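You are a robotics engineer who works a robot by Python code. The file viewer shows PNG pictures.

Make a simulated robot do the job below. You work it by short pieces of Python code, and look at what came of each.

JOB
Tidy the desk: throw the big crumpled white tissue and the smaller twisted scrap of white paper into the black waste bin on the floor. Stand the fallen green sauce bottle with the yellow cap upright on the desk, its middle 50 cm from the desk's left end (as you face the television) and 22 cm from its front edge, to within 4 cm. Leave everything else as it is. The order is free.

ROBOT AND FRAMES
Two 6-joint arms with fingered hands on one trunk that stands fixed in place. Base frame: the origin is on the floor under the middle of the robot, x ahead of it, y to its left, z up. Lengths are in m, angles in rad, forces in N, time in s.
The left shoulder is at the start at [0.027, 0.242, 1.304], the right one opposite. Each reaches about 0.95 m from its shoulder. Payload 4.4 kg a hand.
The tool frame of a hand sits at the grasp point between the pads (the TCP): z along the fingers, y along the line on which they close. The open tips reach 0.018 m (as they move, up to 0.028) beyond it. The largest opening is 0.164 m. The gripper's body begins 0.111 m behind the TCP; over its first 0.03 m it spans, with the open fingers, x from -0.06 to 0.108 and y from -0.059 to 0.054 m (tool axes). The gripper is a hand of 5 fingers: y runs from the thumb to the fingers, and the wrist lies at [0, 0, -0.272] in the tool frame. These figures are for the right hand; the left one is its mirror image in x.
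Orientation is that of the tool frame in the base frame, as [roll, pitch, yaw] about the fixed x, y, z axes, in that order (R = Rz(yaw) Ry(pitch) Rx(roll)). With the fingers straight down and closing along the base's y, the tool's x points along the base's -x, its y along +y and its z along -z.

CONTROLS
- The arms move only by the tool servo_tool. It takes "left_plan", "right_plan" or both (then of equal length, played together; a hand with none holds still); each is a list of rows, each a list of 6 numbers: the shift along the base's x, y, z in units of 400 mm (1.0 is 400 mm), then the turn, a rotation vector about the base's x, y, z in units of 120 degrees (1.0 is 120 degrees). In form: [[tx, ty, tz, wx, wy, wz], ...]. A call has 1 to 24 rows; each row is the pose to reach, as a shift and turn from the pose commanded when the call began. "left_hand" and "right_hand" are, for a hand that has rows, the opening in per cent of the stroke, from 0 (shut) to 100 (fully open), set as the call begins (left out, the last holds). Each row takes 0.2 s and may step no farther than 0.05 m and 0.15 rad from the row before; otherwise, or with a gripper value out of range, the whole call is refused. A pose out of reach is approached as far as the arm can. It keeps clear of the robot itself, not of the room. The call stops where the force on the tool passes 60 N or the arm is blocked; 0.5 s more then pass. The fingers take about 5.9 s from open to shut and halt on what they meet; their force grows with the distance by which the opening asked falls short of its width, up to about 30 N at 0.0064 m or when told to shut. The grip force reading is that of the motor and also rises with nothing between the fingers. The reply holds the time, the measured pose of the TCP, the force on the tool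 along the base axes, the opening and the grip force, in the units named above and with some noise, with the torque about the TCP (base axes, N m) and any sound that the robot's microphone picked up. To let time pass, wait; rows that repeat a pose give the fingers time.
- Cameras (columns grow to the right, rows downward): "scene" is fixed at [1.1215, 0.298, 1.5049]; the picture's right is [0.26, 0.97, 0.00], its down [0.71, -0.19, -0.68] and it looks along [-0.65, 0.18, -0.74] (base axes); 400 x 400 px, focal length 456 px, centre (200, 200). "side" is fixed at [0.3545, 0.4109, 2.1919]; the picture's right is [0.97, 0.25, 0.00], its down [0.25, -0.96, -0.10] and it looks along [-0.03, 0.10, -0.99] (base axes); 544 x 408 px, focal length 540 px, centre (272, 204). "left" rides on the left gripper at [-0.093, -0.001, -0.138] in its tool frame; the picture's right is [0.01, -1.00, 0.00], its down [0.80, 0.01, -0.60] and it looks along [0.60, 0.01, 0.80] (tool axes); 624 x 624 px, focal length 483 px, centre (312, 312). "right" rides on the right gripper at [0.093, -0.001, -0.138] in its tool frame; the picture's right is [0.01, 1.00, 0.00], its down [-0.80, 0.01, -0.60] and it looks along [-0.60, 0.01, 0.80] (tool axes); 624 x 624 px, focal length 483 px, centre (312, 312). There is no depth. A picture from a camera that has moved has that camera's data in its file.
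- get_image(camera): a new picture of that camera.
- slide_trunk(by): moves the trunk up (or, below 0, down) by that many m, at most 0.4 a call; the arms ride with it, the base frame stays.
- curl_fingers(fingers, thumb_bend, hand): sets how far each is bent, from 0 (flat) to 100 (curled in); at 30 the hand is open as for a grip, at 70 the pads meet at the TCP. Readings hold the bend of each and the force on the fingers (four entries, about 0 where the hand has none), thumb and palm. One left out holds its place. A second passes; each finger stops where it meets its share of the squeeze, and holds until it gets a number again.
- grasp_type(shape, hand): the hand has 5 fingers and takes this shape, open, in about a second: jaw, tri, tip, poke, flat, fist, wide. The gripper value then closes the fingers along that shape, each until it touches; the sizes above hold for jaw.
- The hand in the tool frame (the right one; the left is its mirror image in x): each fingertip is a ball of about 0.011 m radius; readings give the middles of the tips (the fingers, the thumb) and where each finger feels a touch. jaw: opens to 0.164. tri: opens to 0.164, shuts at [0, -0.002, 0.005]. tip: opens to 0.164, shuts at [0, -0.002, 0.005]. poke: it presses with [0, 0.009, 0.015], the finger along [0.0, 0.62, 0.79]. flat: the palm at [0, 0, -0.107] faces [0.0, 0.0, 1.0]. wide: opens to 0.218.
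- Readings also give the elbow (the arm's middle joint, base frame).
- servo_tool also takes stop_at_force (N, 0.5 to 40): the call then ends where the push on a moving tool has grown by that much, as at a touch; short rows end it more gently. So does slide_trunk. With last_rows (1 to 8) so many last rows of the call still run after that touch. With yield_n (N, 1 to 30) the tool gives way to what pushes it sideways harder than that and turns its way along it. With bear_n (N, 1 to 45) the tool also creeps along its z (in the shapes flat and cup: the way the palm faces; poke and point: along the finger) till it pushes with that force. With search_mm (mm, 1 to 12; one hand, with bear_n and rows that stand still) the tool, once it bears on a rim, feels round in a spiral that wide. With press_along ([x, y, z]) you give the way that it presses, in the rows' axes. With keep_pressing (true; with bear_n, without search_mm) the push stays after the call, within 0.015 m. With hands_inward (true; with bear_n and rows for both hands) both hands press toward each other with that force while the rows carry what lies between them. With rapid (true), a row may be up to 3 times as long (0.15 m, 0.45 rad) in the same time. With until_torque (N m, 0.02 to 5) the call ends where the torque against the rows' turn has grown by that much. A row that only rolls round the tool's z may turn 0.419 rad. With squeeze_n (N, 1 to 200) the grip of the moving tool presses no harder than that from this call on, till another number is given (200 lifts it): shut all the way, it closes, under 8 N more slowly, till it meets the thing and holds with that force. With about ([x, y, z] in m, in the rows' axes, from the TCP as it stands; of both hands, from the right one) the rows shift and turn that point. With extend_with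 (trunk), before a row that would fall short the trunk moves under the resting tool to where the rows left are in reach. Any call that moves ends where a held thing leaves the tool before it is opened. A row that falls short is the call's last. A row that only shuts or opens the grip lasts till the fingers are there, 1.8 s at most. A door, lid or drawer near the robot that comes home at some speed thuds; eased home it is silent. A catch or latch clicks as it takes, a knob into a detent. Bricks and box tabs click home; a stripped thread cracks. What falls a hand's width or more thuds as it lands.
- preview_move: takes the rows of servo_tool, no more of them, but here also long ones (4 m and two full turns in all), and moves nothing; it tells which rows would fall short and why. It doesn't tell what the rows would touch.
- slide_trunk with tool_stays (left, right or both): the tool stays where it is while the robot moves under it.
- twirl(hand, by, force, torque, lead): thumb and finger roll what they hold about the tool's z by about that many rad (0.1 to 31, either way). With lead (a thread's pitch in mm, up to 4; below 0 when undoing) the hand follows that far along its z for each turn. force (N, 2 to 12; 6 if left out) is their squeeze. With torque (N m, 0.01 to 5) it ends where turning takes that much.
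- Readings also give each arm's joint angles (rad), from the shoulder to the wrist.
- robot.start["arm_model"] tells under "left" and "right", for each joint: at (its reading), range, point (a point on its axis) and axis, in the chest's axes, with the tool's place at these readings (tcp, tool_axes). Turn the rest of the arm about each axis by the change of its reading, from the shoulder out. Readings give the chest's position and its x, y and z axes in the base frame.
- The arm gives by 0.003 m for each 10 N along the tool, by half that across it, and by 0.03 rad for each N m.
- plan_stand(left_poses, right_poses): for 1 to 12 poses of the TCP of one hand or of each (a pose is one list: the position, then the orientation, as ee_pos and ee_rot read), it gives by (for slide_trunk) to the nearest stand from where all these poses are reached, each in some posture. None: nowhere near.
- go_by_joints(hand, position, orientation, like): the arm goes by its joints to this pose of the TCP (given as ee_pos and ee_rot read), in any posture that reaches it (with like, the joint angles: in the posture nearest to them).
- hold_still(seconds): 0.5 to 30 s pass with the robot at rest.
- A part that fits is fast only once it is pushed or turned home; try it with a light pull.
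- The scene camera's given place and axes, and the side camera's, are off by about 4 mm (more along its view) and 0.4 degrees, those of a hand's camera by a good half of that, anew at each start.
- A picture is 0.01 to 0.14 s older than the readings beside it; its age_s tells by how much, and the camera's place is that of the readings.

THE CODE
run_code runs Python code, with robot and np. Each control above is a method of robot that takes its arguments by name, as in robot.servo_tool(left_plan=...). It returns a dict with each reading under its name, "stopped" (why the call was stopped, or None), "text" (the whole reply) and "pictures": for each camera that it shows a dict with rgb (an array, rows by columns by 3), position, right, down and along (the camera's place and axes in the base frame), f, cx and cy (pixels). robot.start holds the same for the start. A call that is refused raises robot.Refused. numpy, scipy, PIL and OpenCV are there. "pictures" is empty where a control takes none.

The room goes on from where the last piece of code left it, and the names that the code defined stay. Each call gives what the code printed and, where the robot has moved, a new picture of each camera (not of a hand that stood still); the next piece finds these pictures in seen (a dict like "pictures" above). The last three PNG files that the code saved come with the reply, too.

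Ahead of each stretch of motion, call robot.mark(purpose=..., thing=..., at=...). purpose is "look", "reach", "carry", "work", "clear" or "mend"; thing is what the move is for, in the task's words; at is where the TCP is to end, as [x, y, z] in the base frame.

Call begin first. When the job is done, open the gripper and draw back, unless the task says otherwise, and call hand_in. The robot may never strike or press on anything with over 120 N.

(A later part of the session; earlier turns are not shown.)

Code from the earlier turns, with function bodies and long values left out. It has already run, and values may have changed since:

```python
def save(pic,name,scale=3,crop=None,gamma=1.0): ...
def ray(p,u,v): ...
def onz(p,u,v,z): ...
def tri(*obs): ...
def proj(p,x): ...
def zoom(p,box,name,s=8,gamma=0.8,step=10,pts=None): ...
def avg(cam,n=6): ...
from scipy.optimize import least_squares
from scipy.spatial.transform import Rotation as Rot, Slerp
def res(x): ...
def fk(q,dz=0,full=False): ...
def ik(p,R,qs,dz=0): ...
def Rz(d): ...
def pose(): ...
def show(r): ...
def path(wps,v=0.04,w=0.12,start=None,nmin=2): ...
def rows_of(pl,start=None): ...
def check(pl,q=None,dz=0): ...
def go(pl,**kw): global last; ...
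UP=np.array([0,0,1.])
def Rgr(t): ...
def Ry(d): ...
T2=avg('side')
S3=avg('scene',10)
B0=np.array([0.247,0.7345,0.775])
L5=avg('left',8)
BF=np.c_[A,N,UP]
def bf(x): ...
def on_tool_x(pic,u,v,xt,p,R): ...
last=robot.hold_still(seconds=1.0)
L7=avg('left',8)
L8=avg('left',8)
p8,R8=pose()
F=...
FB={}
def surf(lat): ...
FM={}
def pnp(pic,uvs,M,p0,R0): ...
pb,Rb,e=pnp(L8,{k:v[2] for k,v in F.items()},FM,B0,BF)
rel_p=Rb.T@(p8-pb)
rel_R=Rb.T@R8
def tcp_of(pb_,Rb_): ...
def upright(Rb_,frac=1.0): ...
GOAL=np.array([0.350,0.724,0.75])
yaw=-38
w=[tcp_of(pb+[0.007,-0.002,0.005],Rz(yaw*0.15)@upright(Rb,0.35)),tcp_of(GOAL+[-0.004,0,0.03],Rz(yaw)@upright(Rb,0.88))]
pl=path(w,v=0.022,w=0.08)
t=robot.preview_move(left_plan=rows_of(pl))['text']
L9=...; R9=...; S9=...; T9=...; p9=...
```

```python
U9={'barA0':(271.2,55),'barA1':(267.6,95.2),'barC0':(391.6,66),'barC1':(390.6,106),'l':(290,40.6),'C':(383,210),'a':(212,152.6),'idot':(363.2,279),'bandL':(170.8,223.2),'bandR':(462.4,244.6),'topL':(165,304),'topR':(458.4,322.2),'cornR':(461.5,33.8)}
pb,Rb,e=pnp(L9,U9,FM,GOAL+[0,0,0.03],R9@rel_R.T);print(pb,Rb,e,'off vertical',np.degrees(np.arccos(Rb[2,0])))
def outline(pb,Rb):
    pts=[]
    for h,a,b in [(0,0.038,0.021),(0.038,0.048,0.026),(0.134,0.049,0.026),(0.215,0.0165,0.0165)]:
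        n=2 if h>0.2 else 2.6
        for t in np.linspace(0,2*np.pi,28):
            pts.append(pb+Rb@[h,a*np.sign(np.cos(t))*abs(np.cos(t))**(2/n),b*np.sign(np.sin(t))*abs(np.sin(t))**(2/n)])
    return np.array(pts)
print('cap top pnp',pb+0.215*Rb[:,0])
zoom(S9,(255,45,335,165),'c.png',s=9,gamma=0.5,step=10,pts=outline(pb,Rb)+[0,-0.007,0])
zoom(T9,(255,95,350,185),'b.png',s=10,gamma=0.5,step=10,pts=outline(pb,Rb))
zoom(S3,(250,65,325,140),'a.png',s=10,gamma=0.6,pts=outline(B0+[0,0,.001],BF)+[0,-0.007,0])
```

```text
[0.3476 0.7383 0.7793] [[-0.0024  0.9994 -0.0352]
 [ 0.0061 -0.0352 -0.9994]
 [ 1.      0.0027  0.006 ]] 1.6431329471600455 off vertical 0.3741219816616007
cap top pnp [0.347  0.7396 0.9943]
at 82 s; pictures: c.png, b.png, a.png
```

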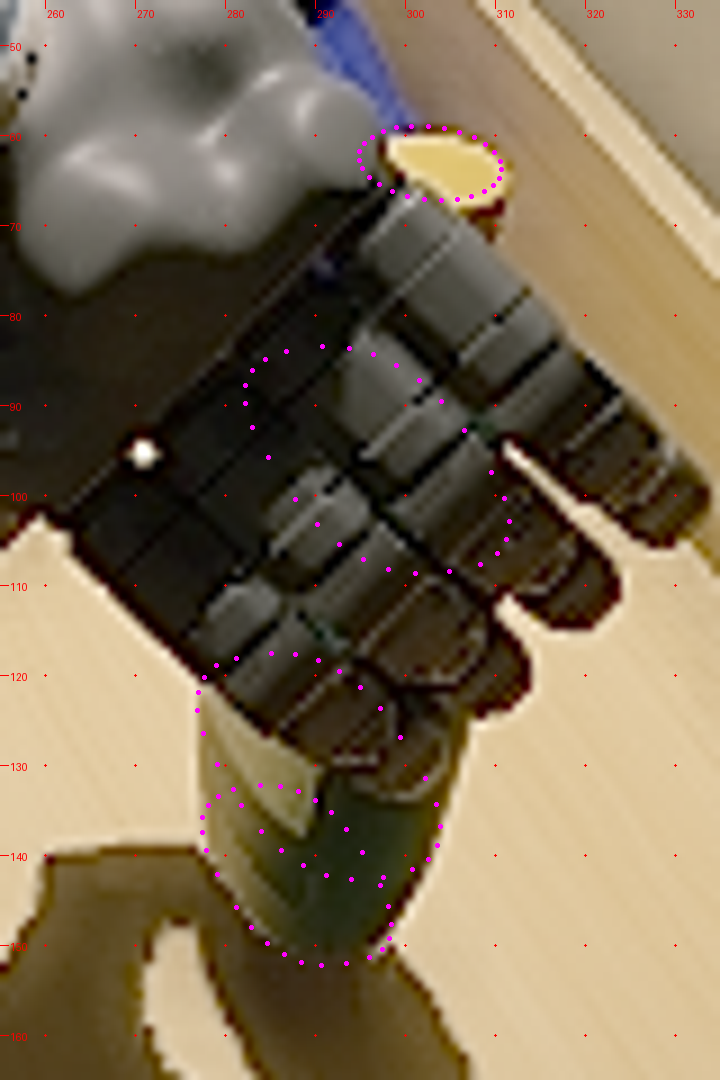

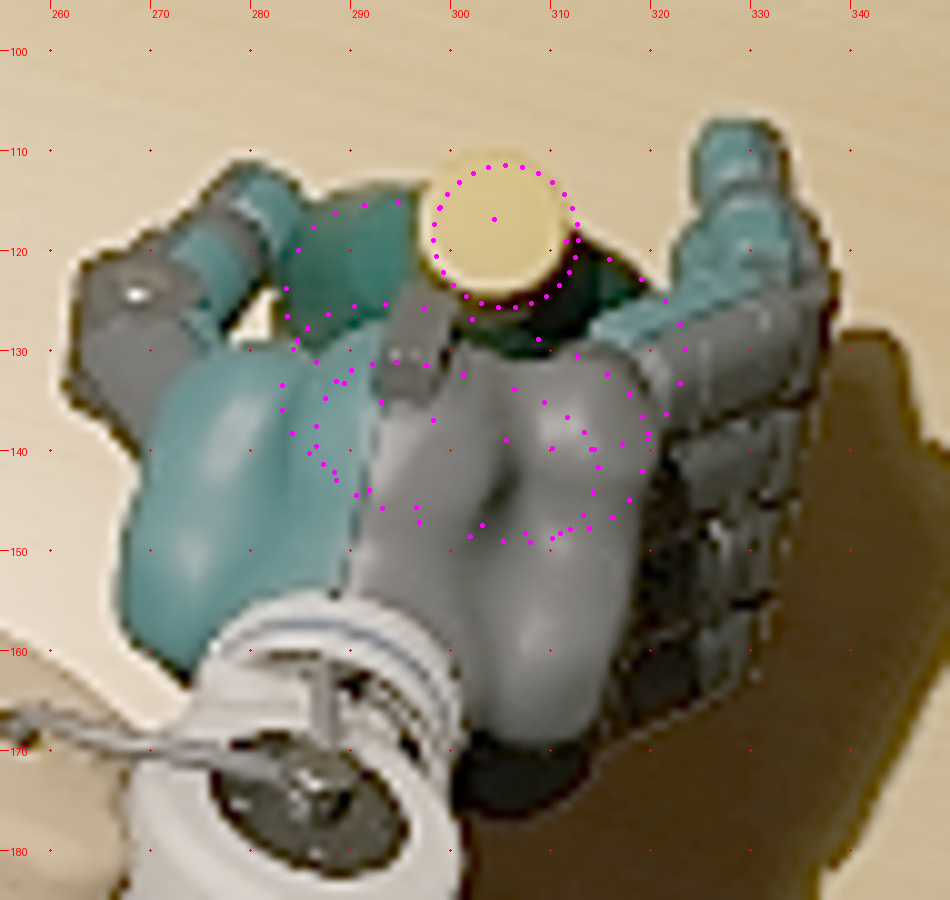

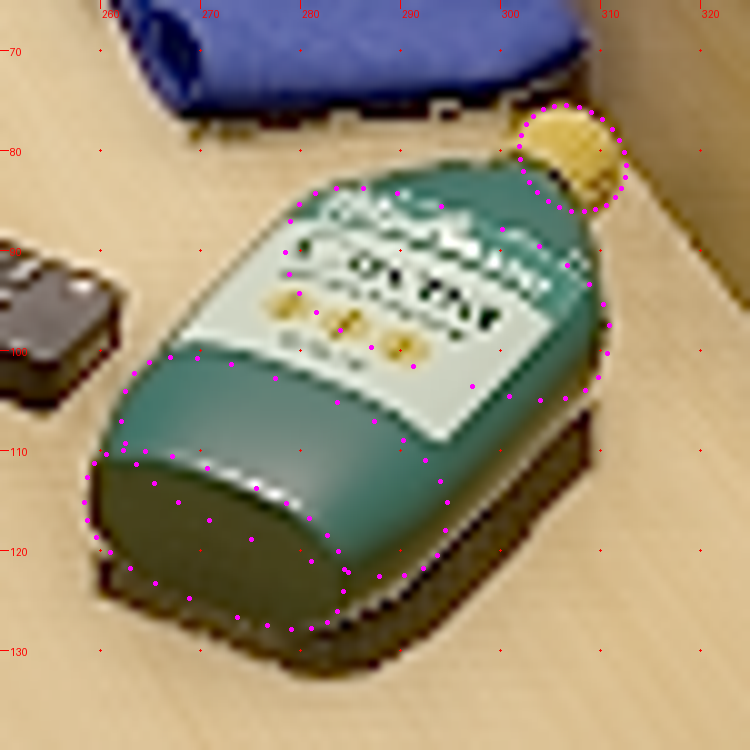

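```python
rel_p=Rb.T@(p9-pb);rel_R=Rb.T@R9
pe,Re=tcp_of(GOAL+[0.001,-0.001,0],upright(Rb))
robot.mark(purpose='carry',thing='fallen green sauce bottle with the yellow cap',at=[float(x) for x in pe.round(3)])
go(path([(pe+[0,0,0.007],Re)],v=0.012))
go([(pe+[0,0,z],Re) for z in np.arange(0.0055,-0.008,-0.0015)],stop_at_force=4.5)
```

```text
stopped: None
clock: 83.1
left_ee_pos: [0.3511, 0.7347, 0.8771]
left_ee_rot: [3.046, -0.809, 1.645]
left_ft_force: [0.4, -0.4, -5.3]
left_ft_torque: [0.07, 0.0, 0.02]
left_grip_width: 0.086
left_grip_force: 30.0
left_shape: jaw
left_bend: [50.0, 49.0]
left_finger forces: [0.5, 26.4, 0.0, 0.0, 26.8, 0.0]
left_fingertips: [[-0.0437, 0.0531, 0.0061], [-0.0142, 0.0539, 0.0072], [0.0138, 0.053, 0.0072], [0.0433, 0.0527, 0.0072], [0.0002, -0.0587, 0.0032]]
left_touch: [[-0.0396, 0.0428, 0.0084], [-0.0142, 0.045, 0.0065], -, -, [-0.0023, -0.0491, 0.0006]]
left_joint angles: [-0.147, 0.984, 0.0, 1.73, 0.159, -1.548, 0.161]
left_elbow: [0.0089, 0.5358, 1.1041]
left joints allow a turn about the tool's z of: [3.142, -2.793]
trunk travel left (down, up): [-0.555, 0.187]
chest position: [0.0107, 0.0043, 1.3015]
stopped: stopped in row 7 (left hand): the force on the tool changed by as much as was asked; the commanded pose now lies on the row's line, as far along as the tool got
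clock: 85.0
left_ee_pos: [0.3518, 0.7323, 0.8697]
left_ee_rot: [3.043, -0.795, 1.647]
left_ft_force: [0.1, -1.0, -2.5]
left_ft_torque: [0.07, 0.03, 0.01]
left_grip_width: 0.0857
left_grip_force: 30.1
left_shape: jaw
left_bend: [50.0, 49.0]
left_finger forces: [0.6, 26.7, 0.0, 0.1, 27.2, 0.1]
left_fingertips: [[-0.0437, 0.0531, 0.0061], [-0.0142, 0.0539, 0.0072], [0.0138, 0.053, 0.0072], [0.0433, 0.0527, 0.0072], [0.0002, -0.0587, 0.0032]]
left_touch: [[-0.0393, 0.0432, 0.0081], [-0.0146, 0.045, 0.0045], -, -, [-0.0017, -0.0485, 0.0012]]
left_joint angles: [-0.145, 0.972, 0.0, 1.717, 0.159, -1.536, 0.159]
left_elbow: [0.0079, 0.5349, 1.104]
left joints allow a turn about the tool's z of: [3.142, -2.793]
trunk travel left (down, up): [-0.555, 0.187]
chest position: [0.0106, 0.0039, 1.3018]
stopped in row 7 (left hand): the force on the tool changed by as much as was asked; the commanded pose now lies on the row's line, as far along as the tool got
at 85 s; pictures: scene, left, side
```

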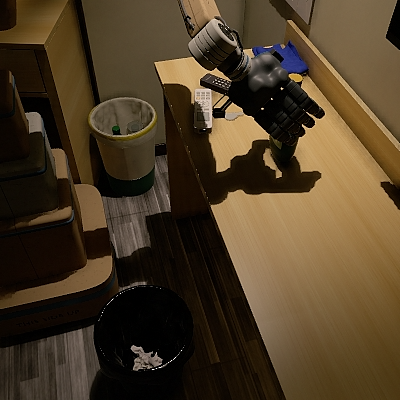

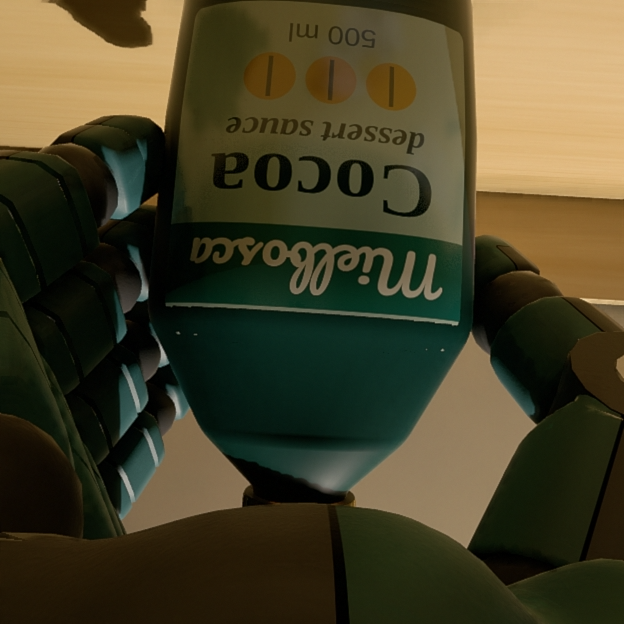

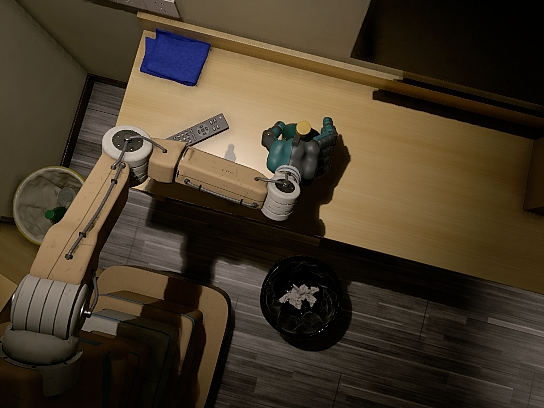

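```python
p,R=pose()
robot.mark(purpose='clear',thing='green sauce bottle with the yellow cap',at=[0.355,0.60,0.96])
last=robot.servo_tool(left_plan=[[0,0,-0.0006/0.4,0,0,0]]*6,left_hand=80);show(last)
p,R=pose()
pl=path([(p+[0.001,-0.06,0.035],R),(np.array([0.352,0.60,0.96]),R)],v=0.03)
check(pl);print(robot.preview_move(left_plan=rows_of(pl))['text'])
```

```text
stopped: None
clock: 87.5
left_ee_pos: [0.352, 0.7318, 0.8689]
left_ee_rot: [3.042, -0.795, 1.65]
left_ft_force: [0.8, -0.6, 0.0]
left_mean force: [0.09, -0.05, -0.13]
left_ft_torque: [-0.01, -0.01, 0.03]
left_grip_width: 0.1318
left_grip_force: 0.1
left_shape: jaw
left_bend: [38.0, 38.0]
left_finger forces: [0.1, 0.0, 0.0, 0.0, 0.1, 0.0]
left_fingertips: [[-0.043, 0.0771, 0.0068], [-0.0136, 0.0778, 0.007], [0.0139, 0.0769, 0.0069], [0.0431, 0.0772, 0.0069], [-0.0007, -0.0801, 0.0023]]
left_joint angles: [-0.143, 0.967, 0.0, 1.714, 0.154, -1.532, 0.157]
left_elbow: [0.0079, 0.5353, 1.1024]
left joints allow a turn about the tool's z of: [3.142, -2.793]
trunk travel left (down, up): [-0.555, 0.187]
chest position: [0.0105, 0.0035, 1.3019]
[0.3522 0.7226 0.8737] [-0.12  0.95  0.    1.72  0.14 -1.56  0.14] 0.0 elbow [0.01 0.53 1.09]
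[0.3527 0.7044 0.8837] [-0.12  0.94  0.    1.78  0.13 -1.62  0.15] 0.0 elbow [0.01 0.53 1.09]
[0.353  0.6823 0.8971] [-0.12  0.92  0.    1.85  0.12 -1.7   0.15] 0.0 elbow [0.02 0.53 1.09]
[0.353  0.6607 0.9115] [-0.1   0.91  0.    1.92  0.11 -1.78  0.15] 0.0 elbow [0.02 0.52 1.08]
[0.3528 0.6398 0.9268] [-0.09  0.89  0.    1.99  0.09 -1.86  0.14] 0.0 elbow [0.02 0.52 1.08]
[0.3525 0.6195 0.943 ] [-0.06  0.87  0.    2.05  0.08 -1.95  0.13] 0.0 elbow [0.03 0.51 1.07]
[0.3522 0.6064 0.9542] [-0.05  0.86  0.    2.09  0.06 -2.    0.12] 0.0 elbow [0.04 0.51 1.07]
[0.352 0.6   0.96 ] [-0.05  0.87  0.    2.11  0.07 -2.01  0.12] 0.0049 elbow [0.04 0.51 1.07]
left hand would fall short: row 8 (row 8: joint 5 at its end (1 is at the shoulder); short by 0.004 m and 0.0 rad; the last pose is in reach with the trunk moved by 0.05 m; with extend_with the robot looks for a place from which the rows are in reach)
left fingertips at the last pose, as now bent (base frame): [[0.431, 0.576, 0.93], [0.43, 0.596, 0.95], [0.428, 0.616, 0.97], [0.426, 0.636, 0.991], [0.272, 0.602, 0.951]]
at 88 s; pictures: scene, left, side
```

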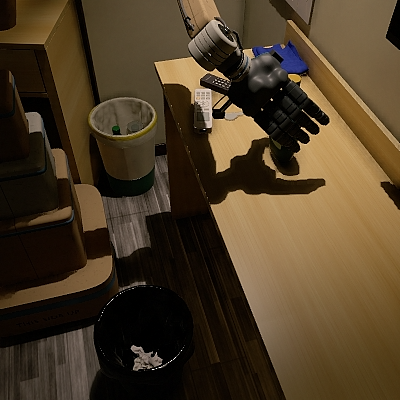

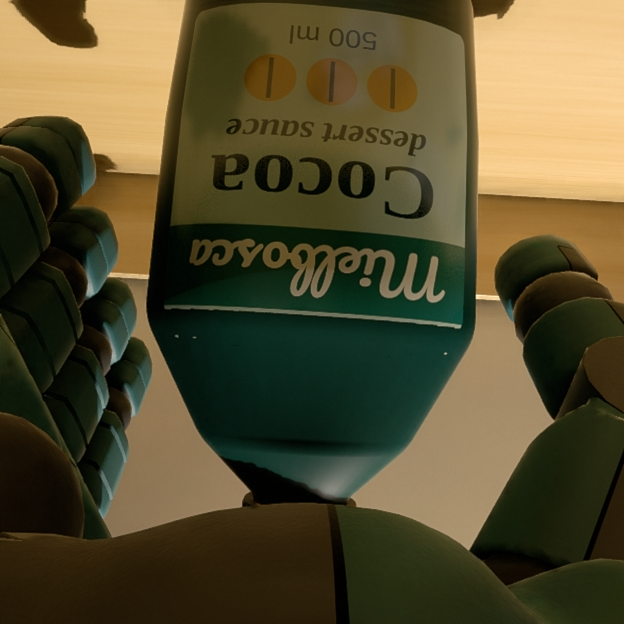

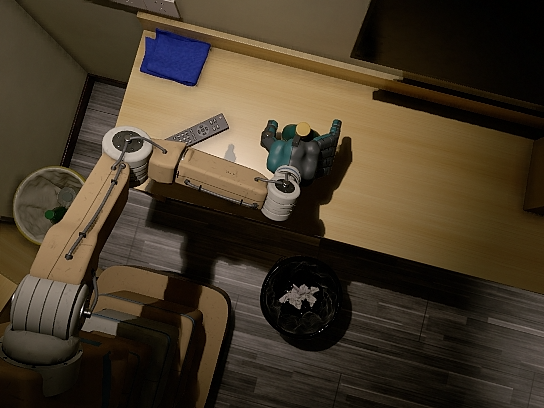

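```python
p,R=pose()
Rend=Rz(-25)@Rot.from_euler('x',-12,degrees=True).as_matrix()@R
pl=path([(p+[0.0,-0.075,0.042],R),(np.array([0.36,0.54,0.95]),Rend)],v=0.035,w=0.1)
check(pl);t=robot.preview_move(left_plan=rows_of(pl))['text'];print(t)
if t.startswith('every'):
    robot.mark(purpose='clear',thing='green sauce bottle with the yellow cap',at=[0.36,0.54,0.95])
    go(pl,left_hand=100)
```

```text
[0.352  0.7212 0.8754] [-0.12  0.95  0.    1.72  0.14 -1.56  0.14] 0.0 elbow [0.01 0.53 1.1 ]
[0.352  0.6999 0.8883] [-0.12  0.94  0.    1.8   0.13 -1.64  0.15] 0.0 elbow [0.01 0.53 1.09]
[0.352  0.6727 0.9035] [-0.11  0.92  0.    1.89  0.12 -1.73  0.15] 0.0 elbow [0.02 0.52 1.09]
[0.3521 0.6463 0.9153] [-0.12  0.91  0.    1.97  0.13 -1.79  0.14] 0.0 elbow [0.01 0.52 1.09]
[0.3527 0.6227 0.925 ] [-0.14  0.95  0.    2.06  0.2  -1.8   0.13] 0.0 elbow [0.01 0.53 1.1 ]
[0.3539 0.6001 0.9338] [-0.16  1.    0.    2.14  0.28 -1.8   0.13] 0.0 elbow [0.   0.54 1.11]
[0.3556 0.5787 0.9412] [-0.18  1.04  0.    2.2   0.36 -1.78  0.12] 0.0 elbow [0.   0.55 1.12]
[0.3577 0.5586 0.9468] [-0.19  1.09  0.    2.25  0.44 -1.75  0.12] 0.0 elbow [-0.    0.56  1.14]
[0.3592 0.546  0.9492] [-0.2   1.12  0.    2.27  0.49 -1.72  0.12] 0.0 elbow [-0.    0.56  1.15]
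[0.36 0.54 0.95] [-0.21  1.14  0.    2.28  0.52 -1.7   0.11] 0.0 elbow [-0.    0.56  1.15]
every row is in reach
left fingertips at the last pose, as now bent (base frame): [[0.419, 0.48, 0.925], [0.428, 0.502, 0.941], [0.436, 0.524, 0.957], [0.445, 0.546, 0.973], [0.288, 0.574, 0.941]]
stopped: None
clock: 90.1
left_ee_pos: [0.3592, 0.5402, 0.95]
left_ee_rot: [3.058, -0.587, 1.204]
left_ft_force: [-0.2, 0.3, -0.5]
left_ft_torque: [-0.03, -0.03, -0.02]
left_grip_width: 0.1637
left_grip_force: 0.1
left_shape: jaw
left_bend: [30.0, 26.0]
left_finger forces: [0.0, 0.0, 0.1, 0.1, 0.1, 0.0]
left_fingertips: [[-0.0427, 0.0936, 0.0063], [-0.0139, 0.0945, 0.0063], [0.0134, 0.0944, 0.0063], [0.0438, 0.0933, 0.0057], [-0.0006, -0.0969, 0.0029]]
left_joint angles: [-0.239, 1.183, 0.0, 2.311, 0.534, -1.674, 0.162]
left_elbow: [-0.0071, 0.5725, 1.1671]
left joints allow a turn about the tool's z of: [3.142, -2.793]
trunk travel left (down, up): [-0.555, 0.187]
chest position: [0.0107, 0.0036, 1.3032]
at 90 s; pictures: scene, left, side
```

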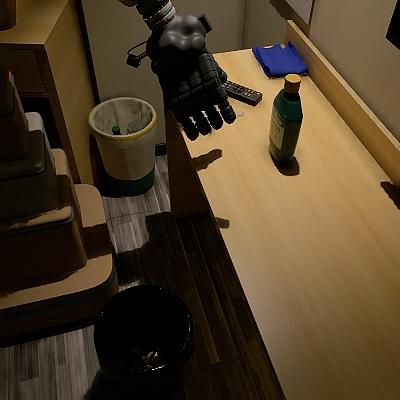

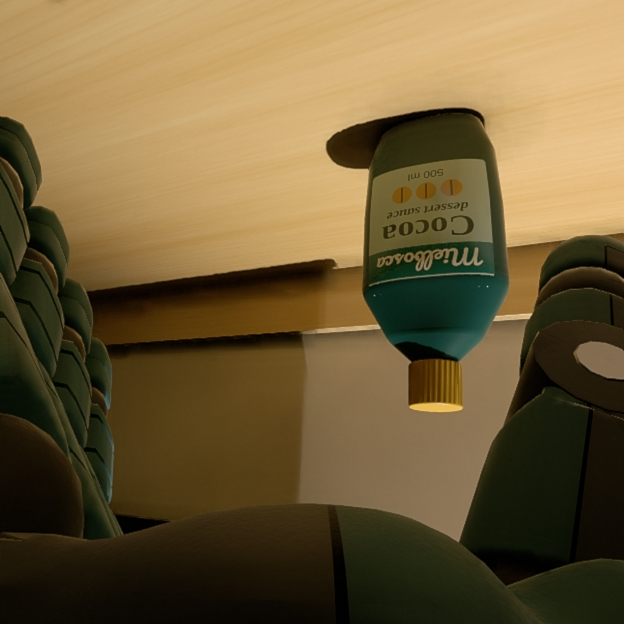

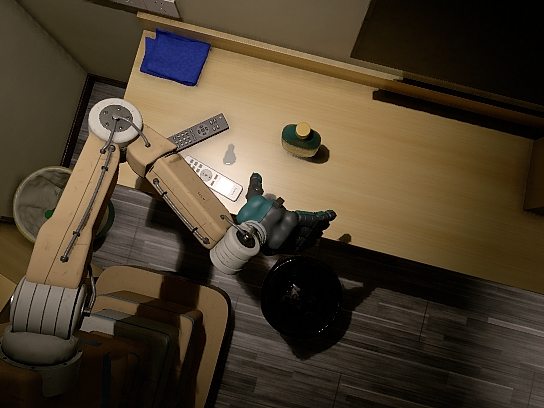

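```python
SF=avg('scene',20);TF=avg('side',20);LF=avg('left',6)
x,e=tri((SF,293,78.5),(TF,303.5,129),(LF,436,406.5));print('cap top',x,e,'from left end',x[0]+0.150,'from front',x[1]-0.504)
zoom(TF,(245,240,360,355),'a.png',s=7,gamma=0.35,step=40)
a=np.hstack([T2['rgb'][20:215,130:340],TF['rgb'][20:215,130:340]]);save(a,'b.png',3,gamma=0.8)
zoom(SF,(85,275,205,395),'c.png',s=7,gamma=0.35,step=40)
```

```text
cap top [0.3487 0.7193 0.9614] [0.0041, 0.0042, 0.0017] from left end 0.49870000000000003 from front 0.21530000000000005
at 90 s; pictures: a.png, b.png, c.png
```

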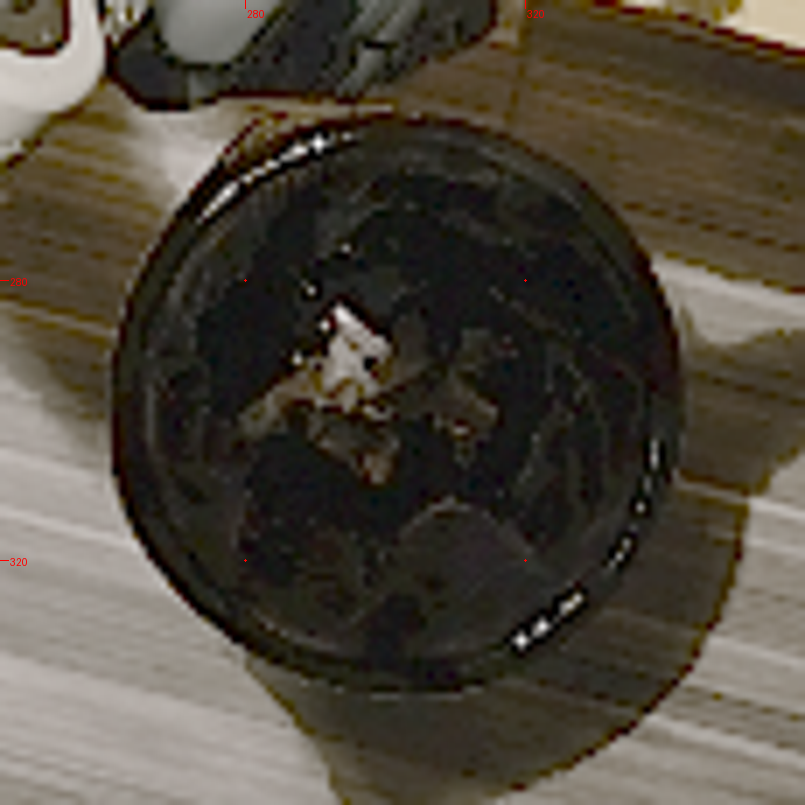

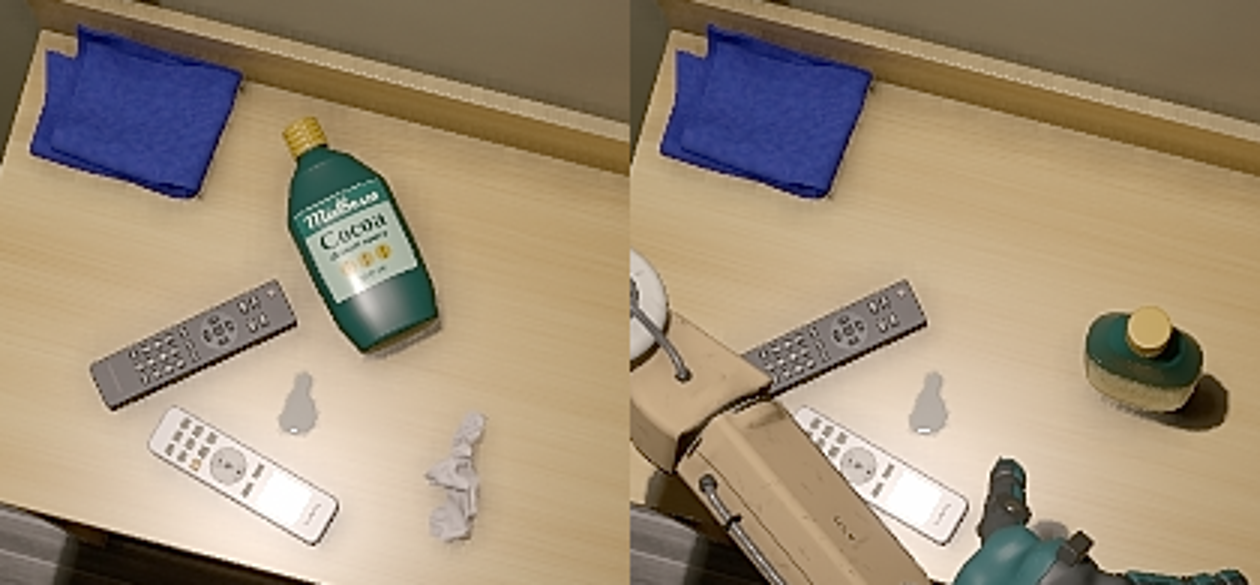

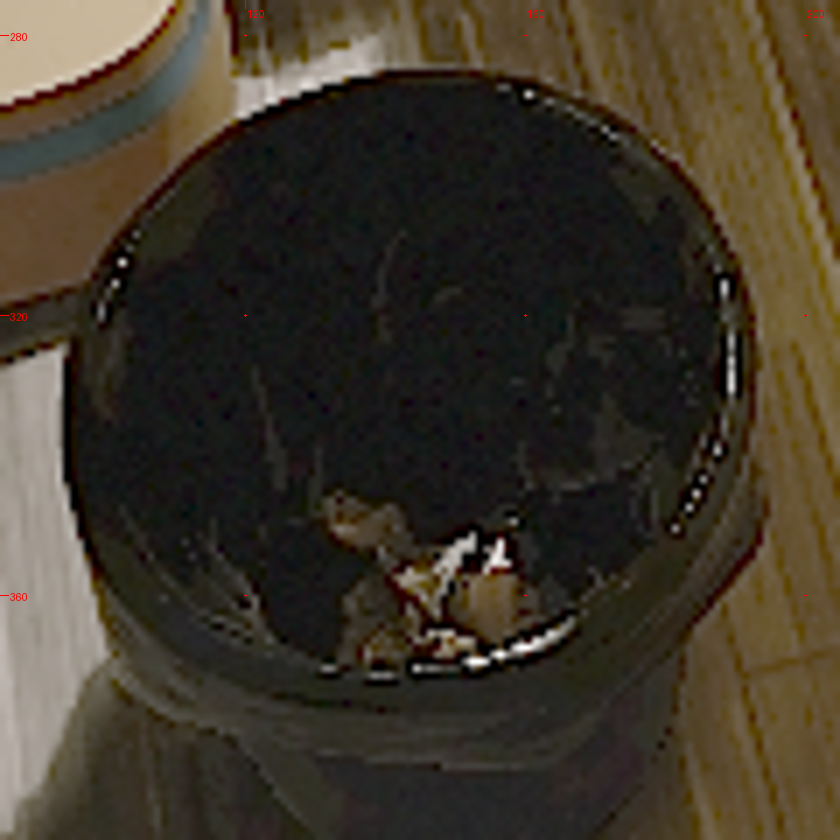

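Request:
hand_in()

```text
Handed in.
```

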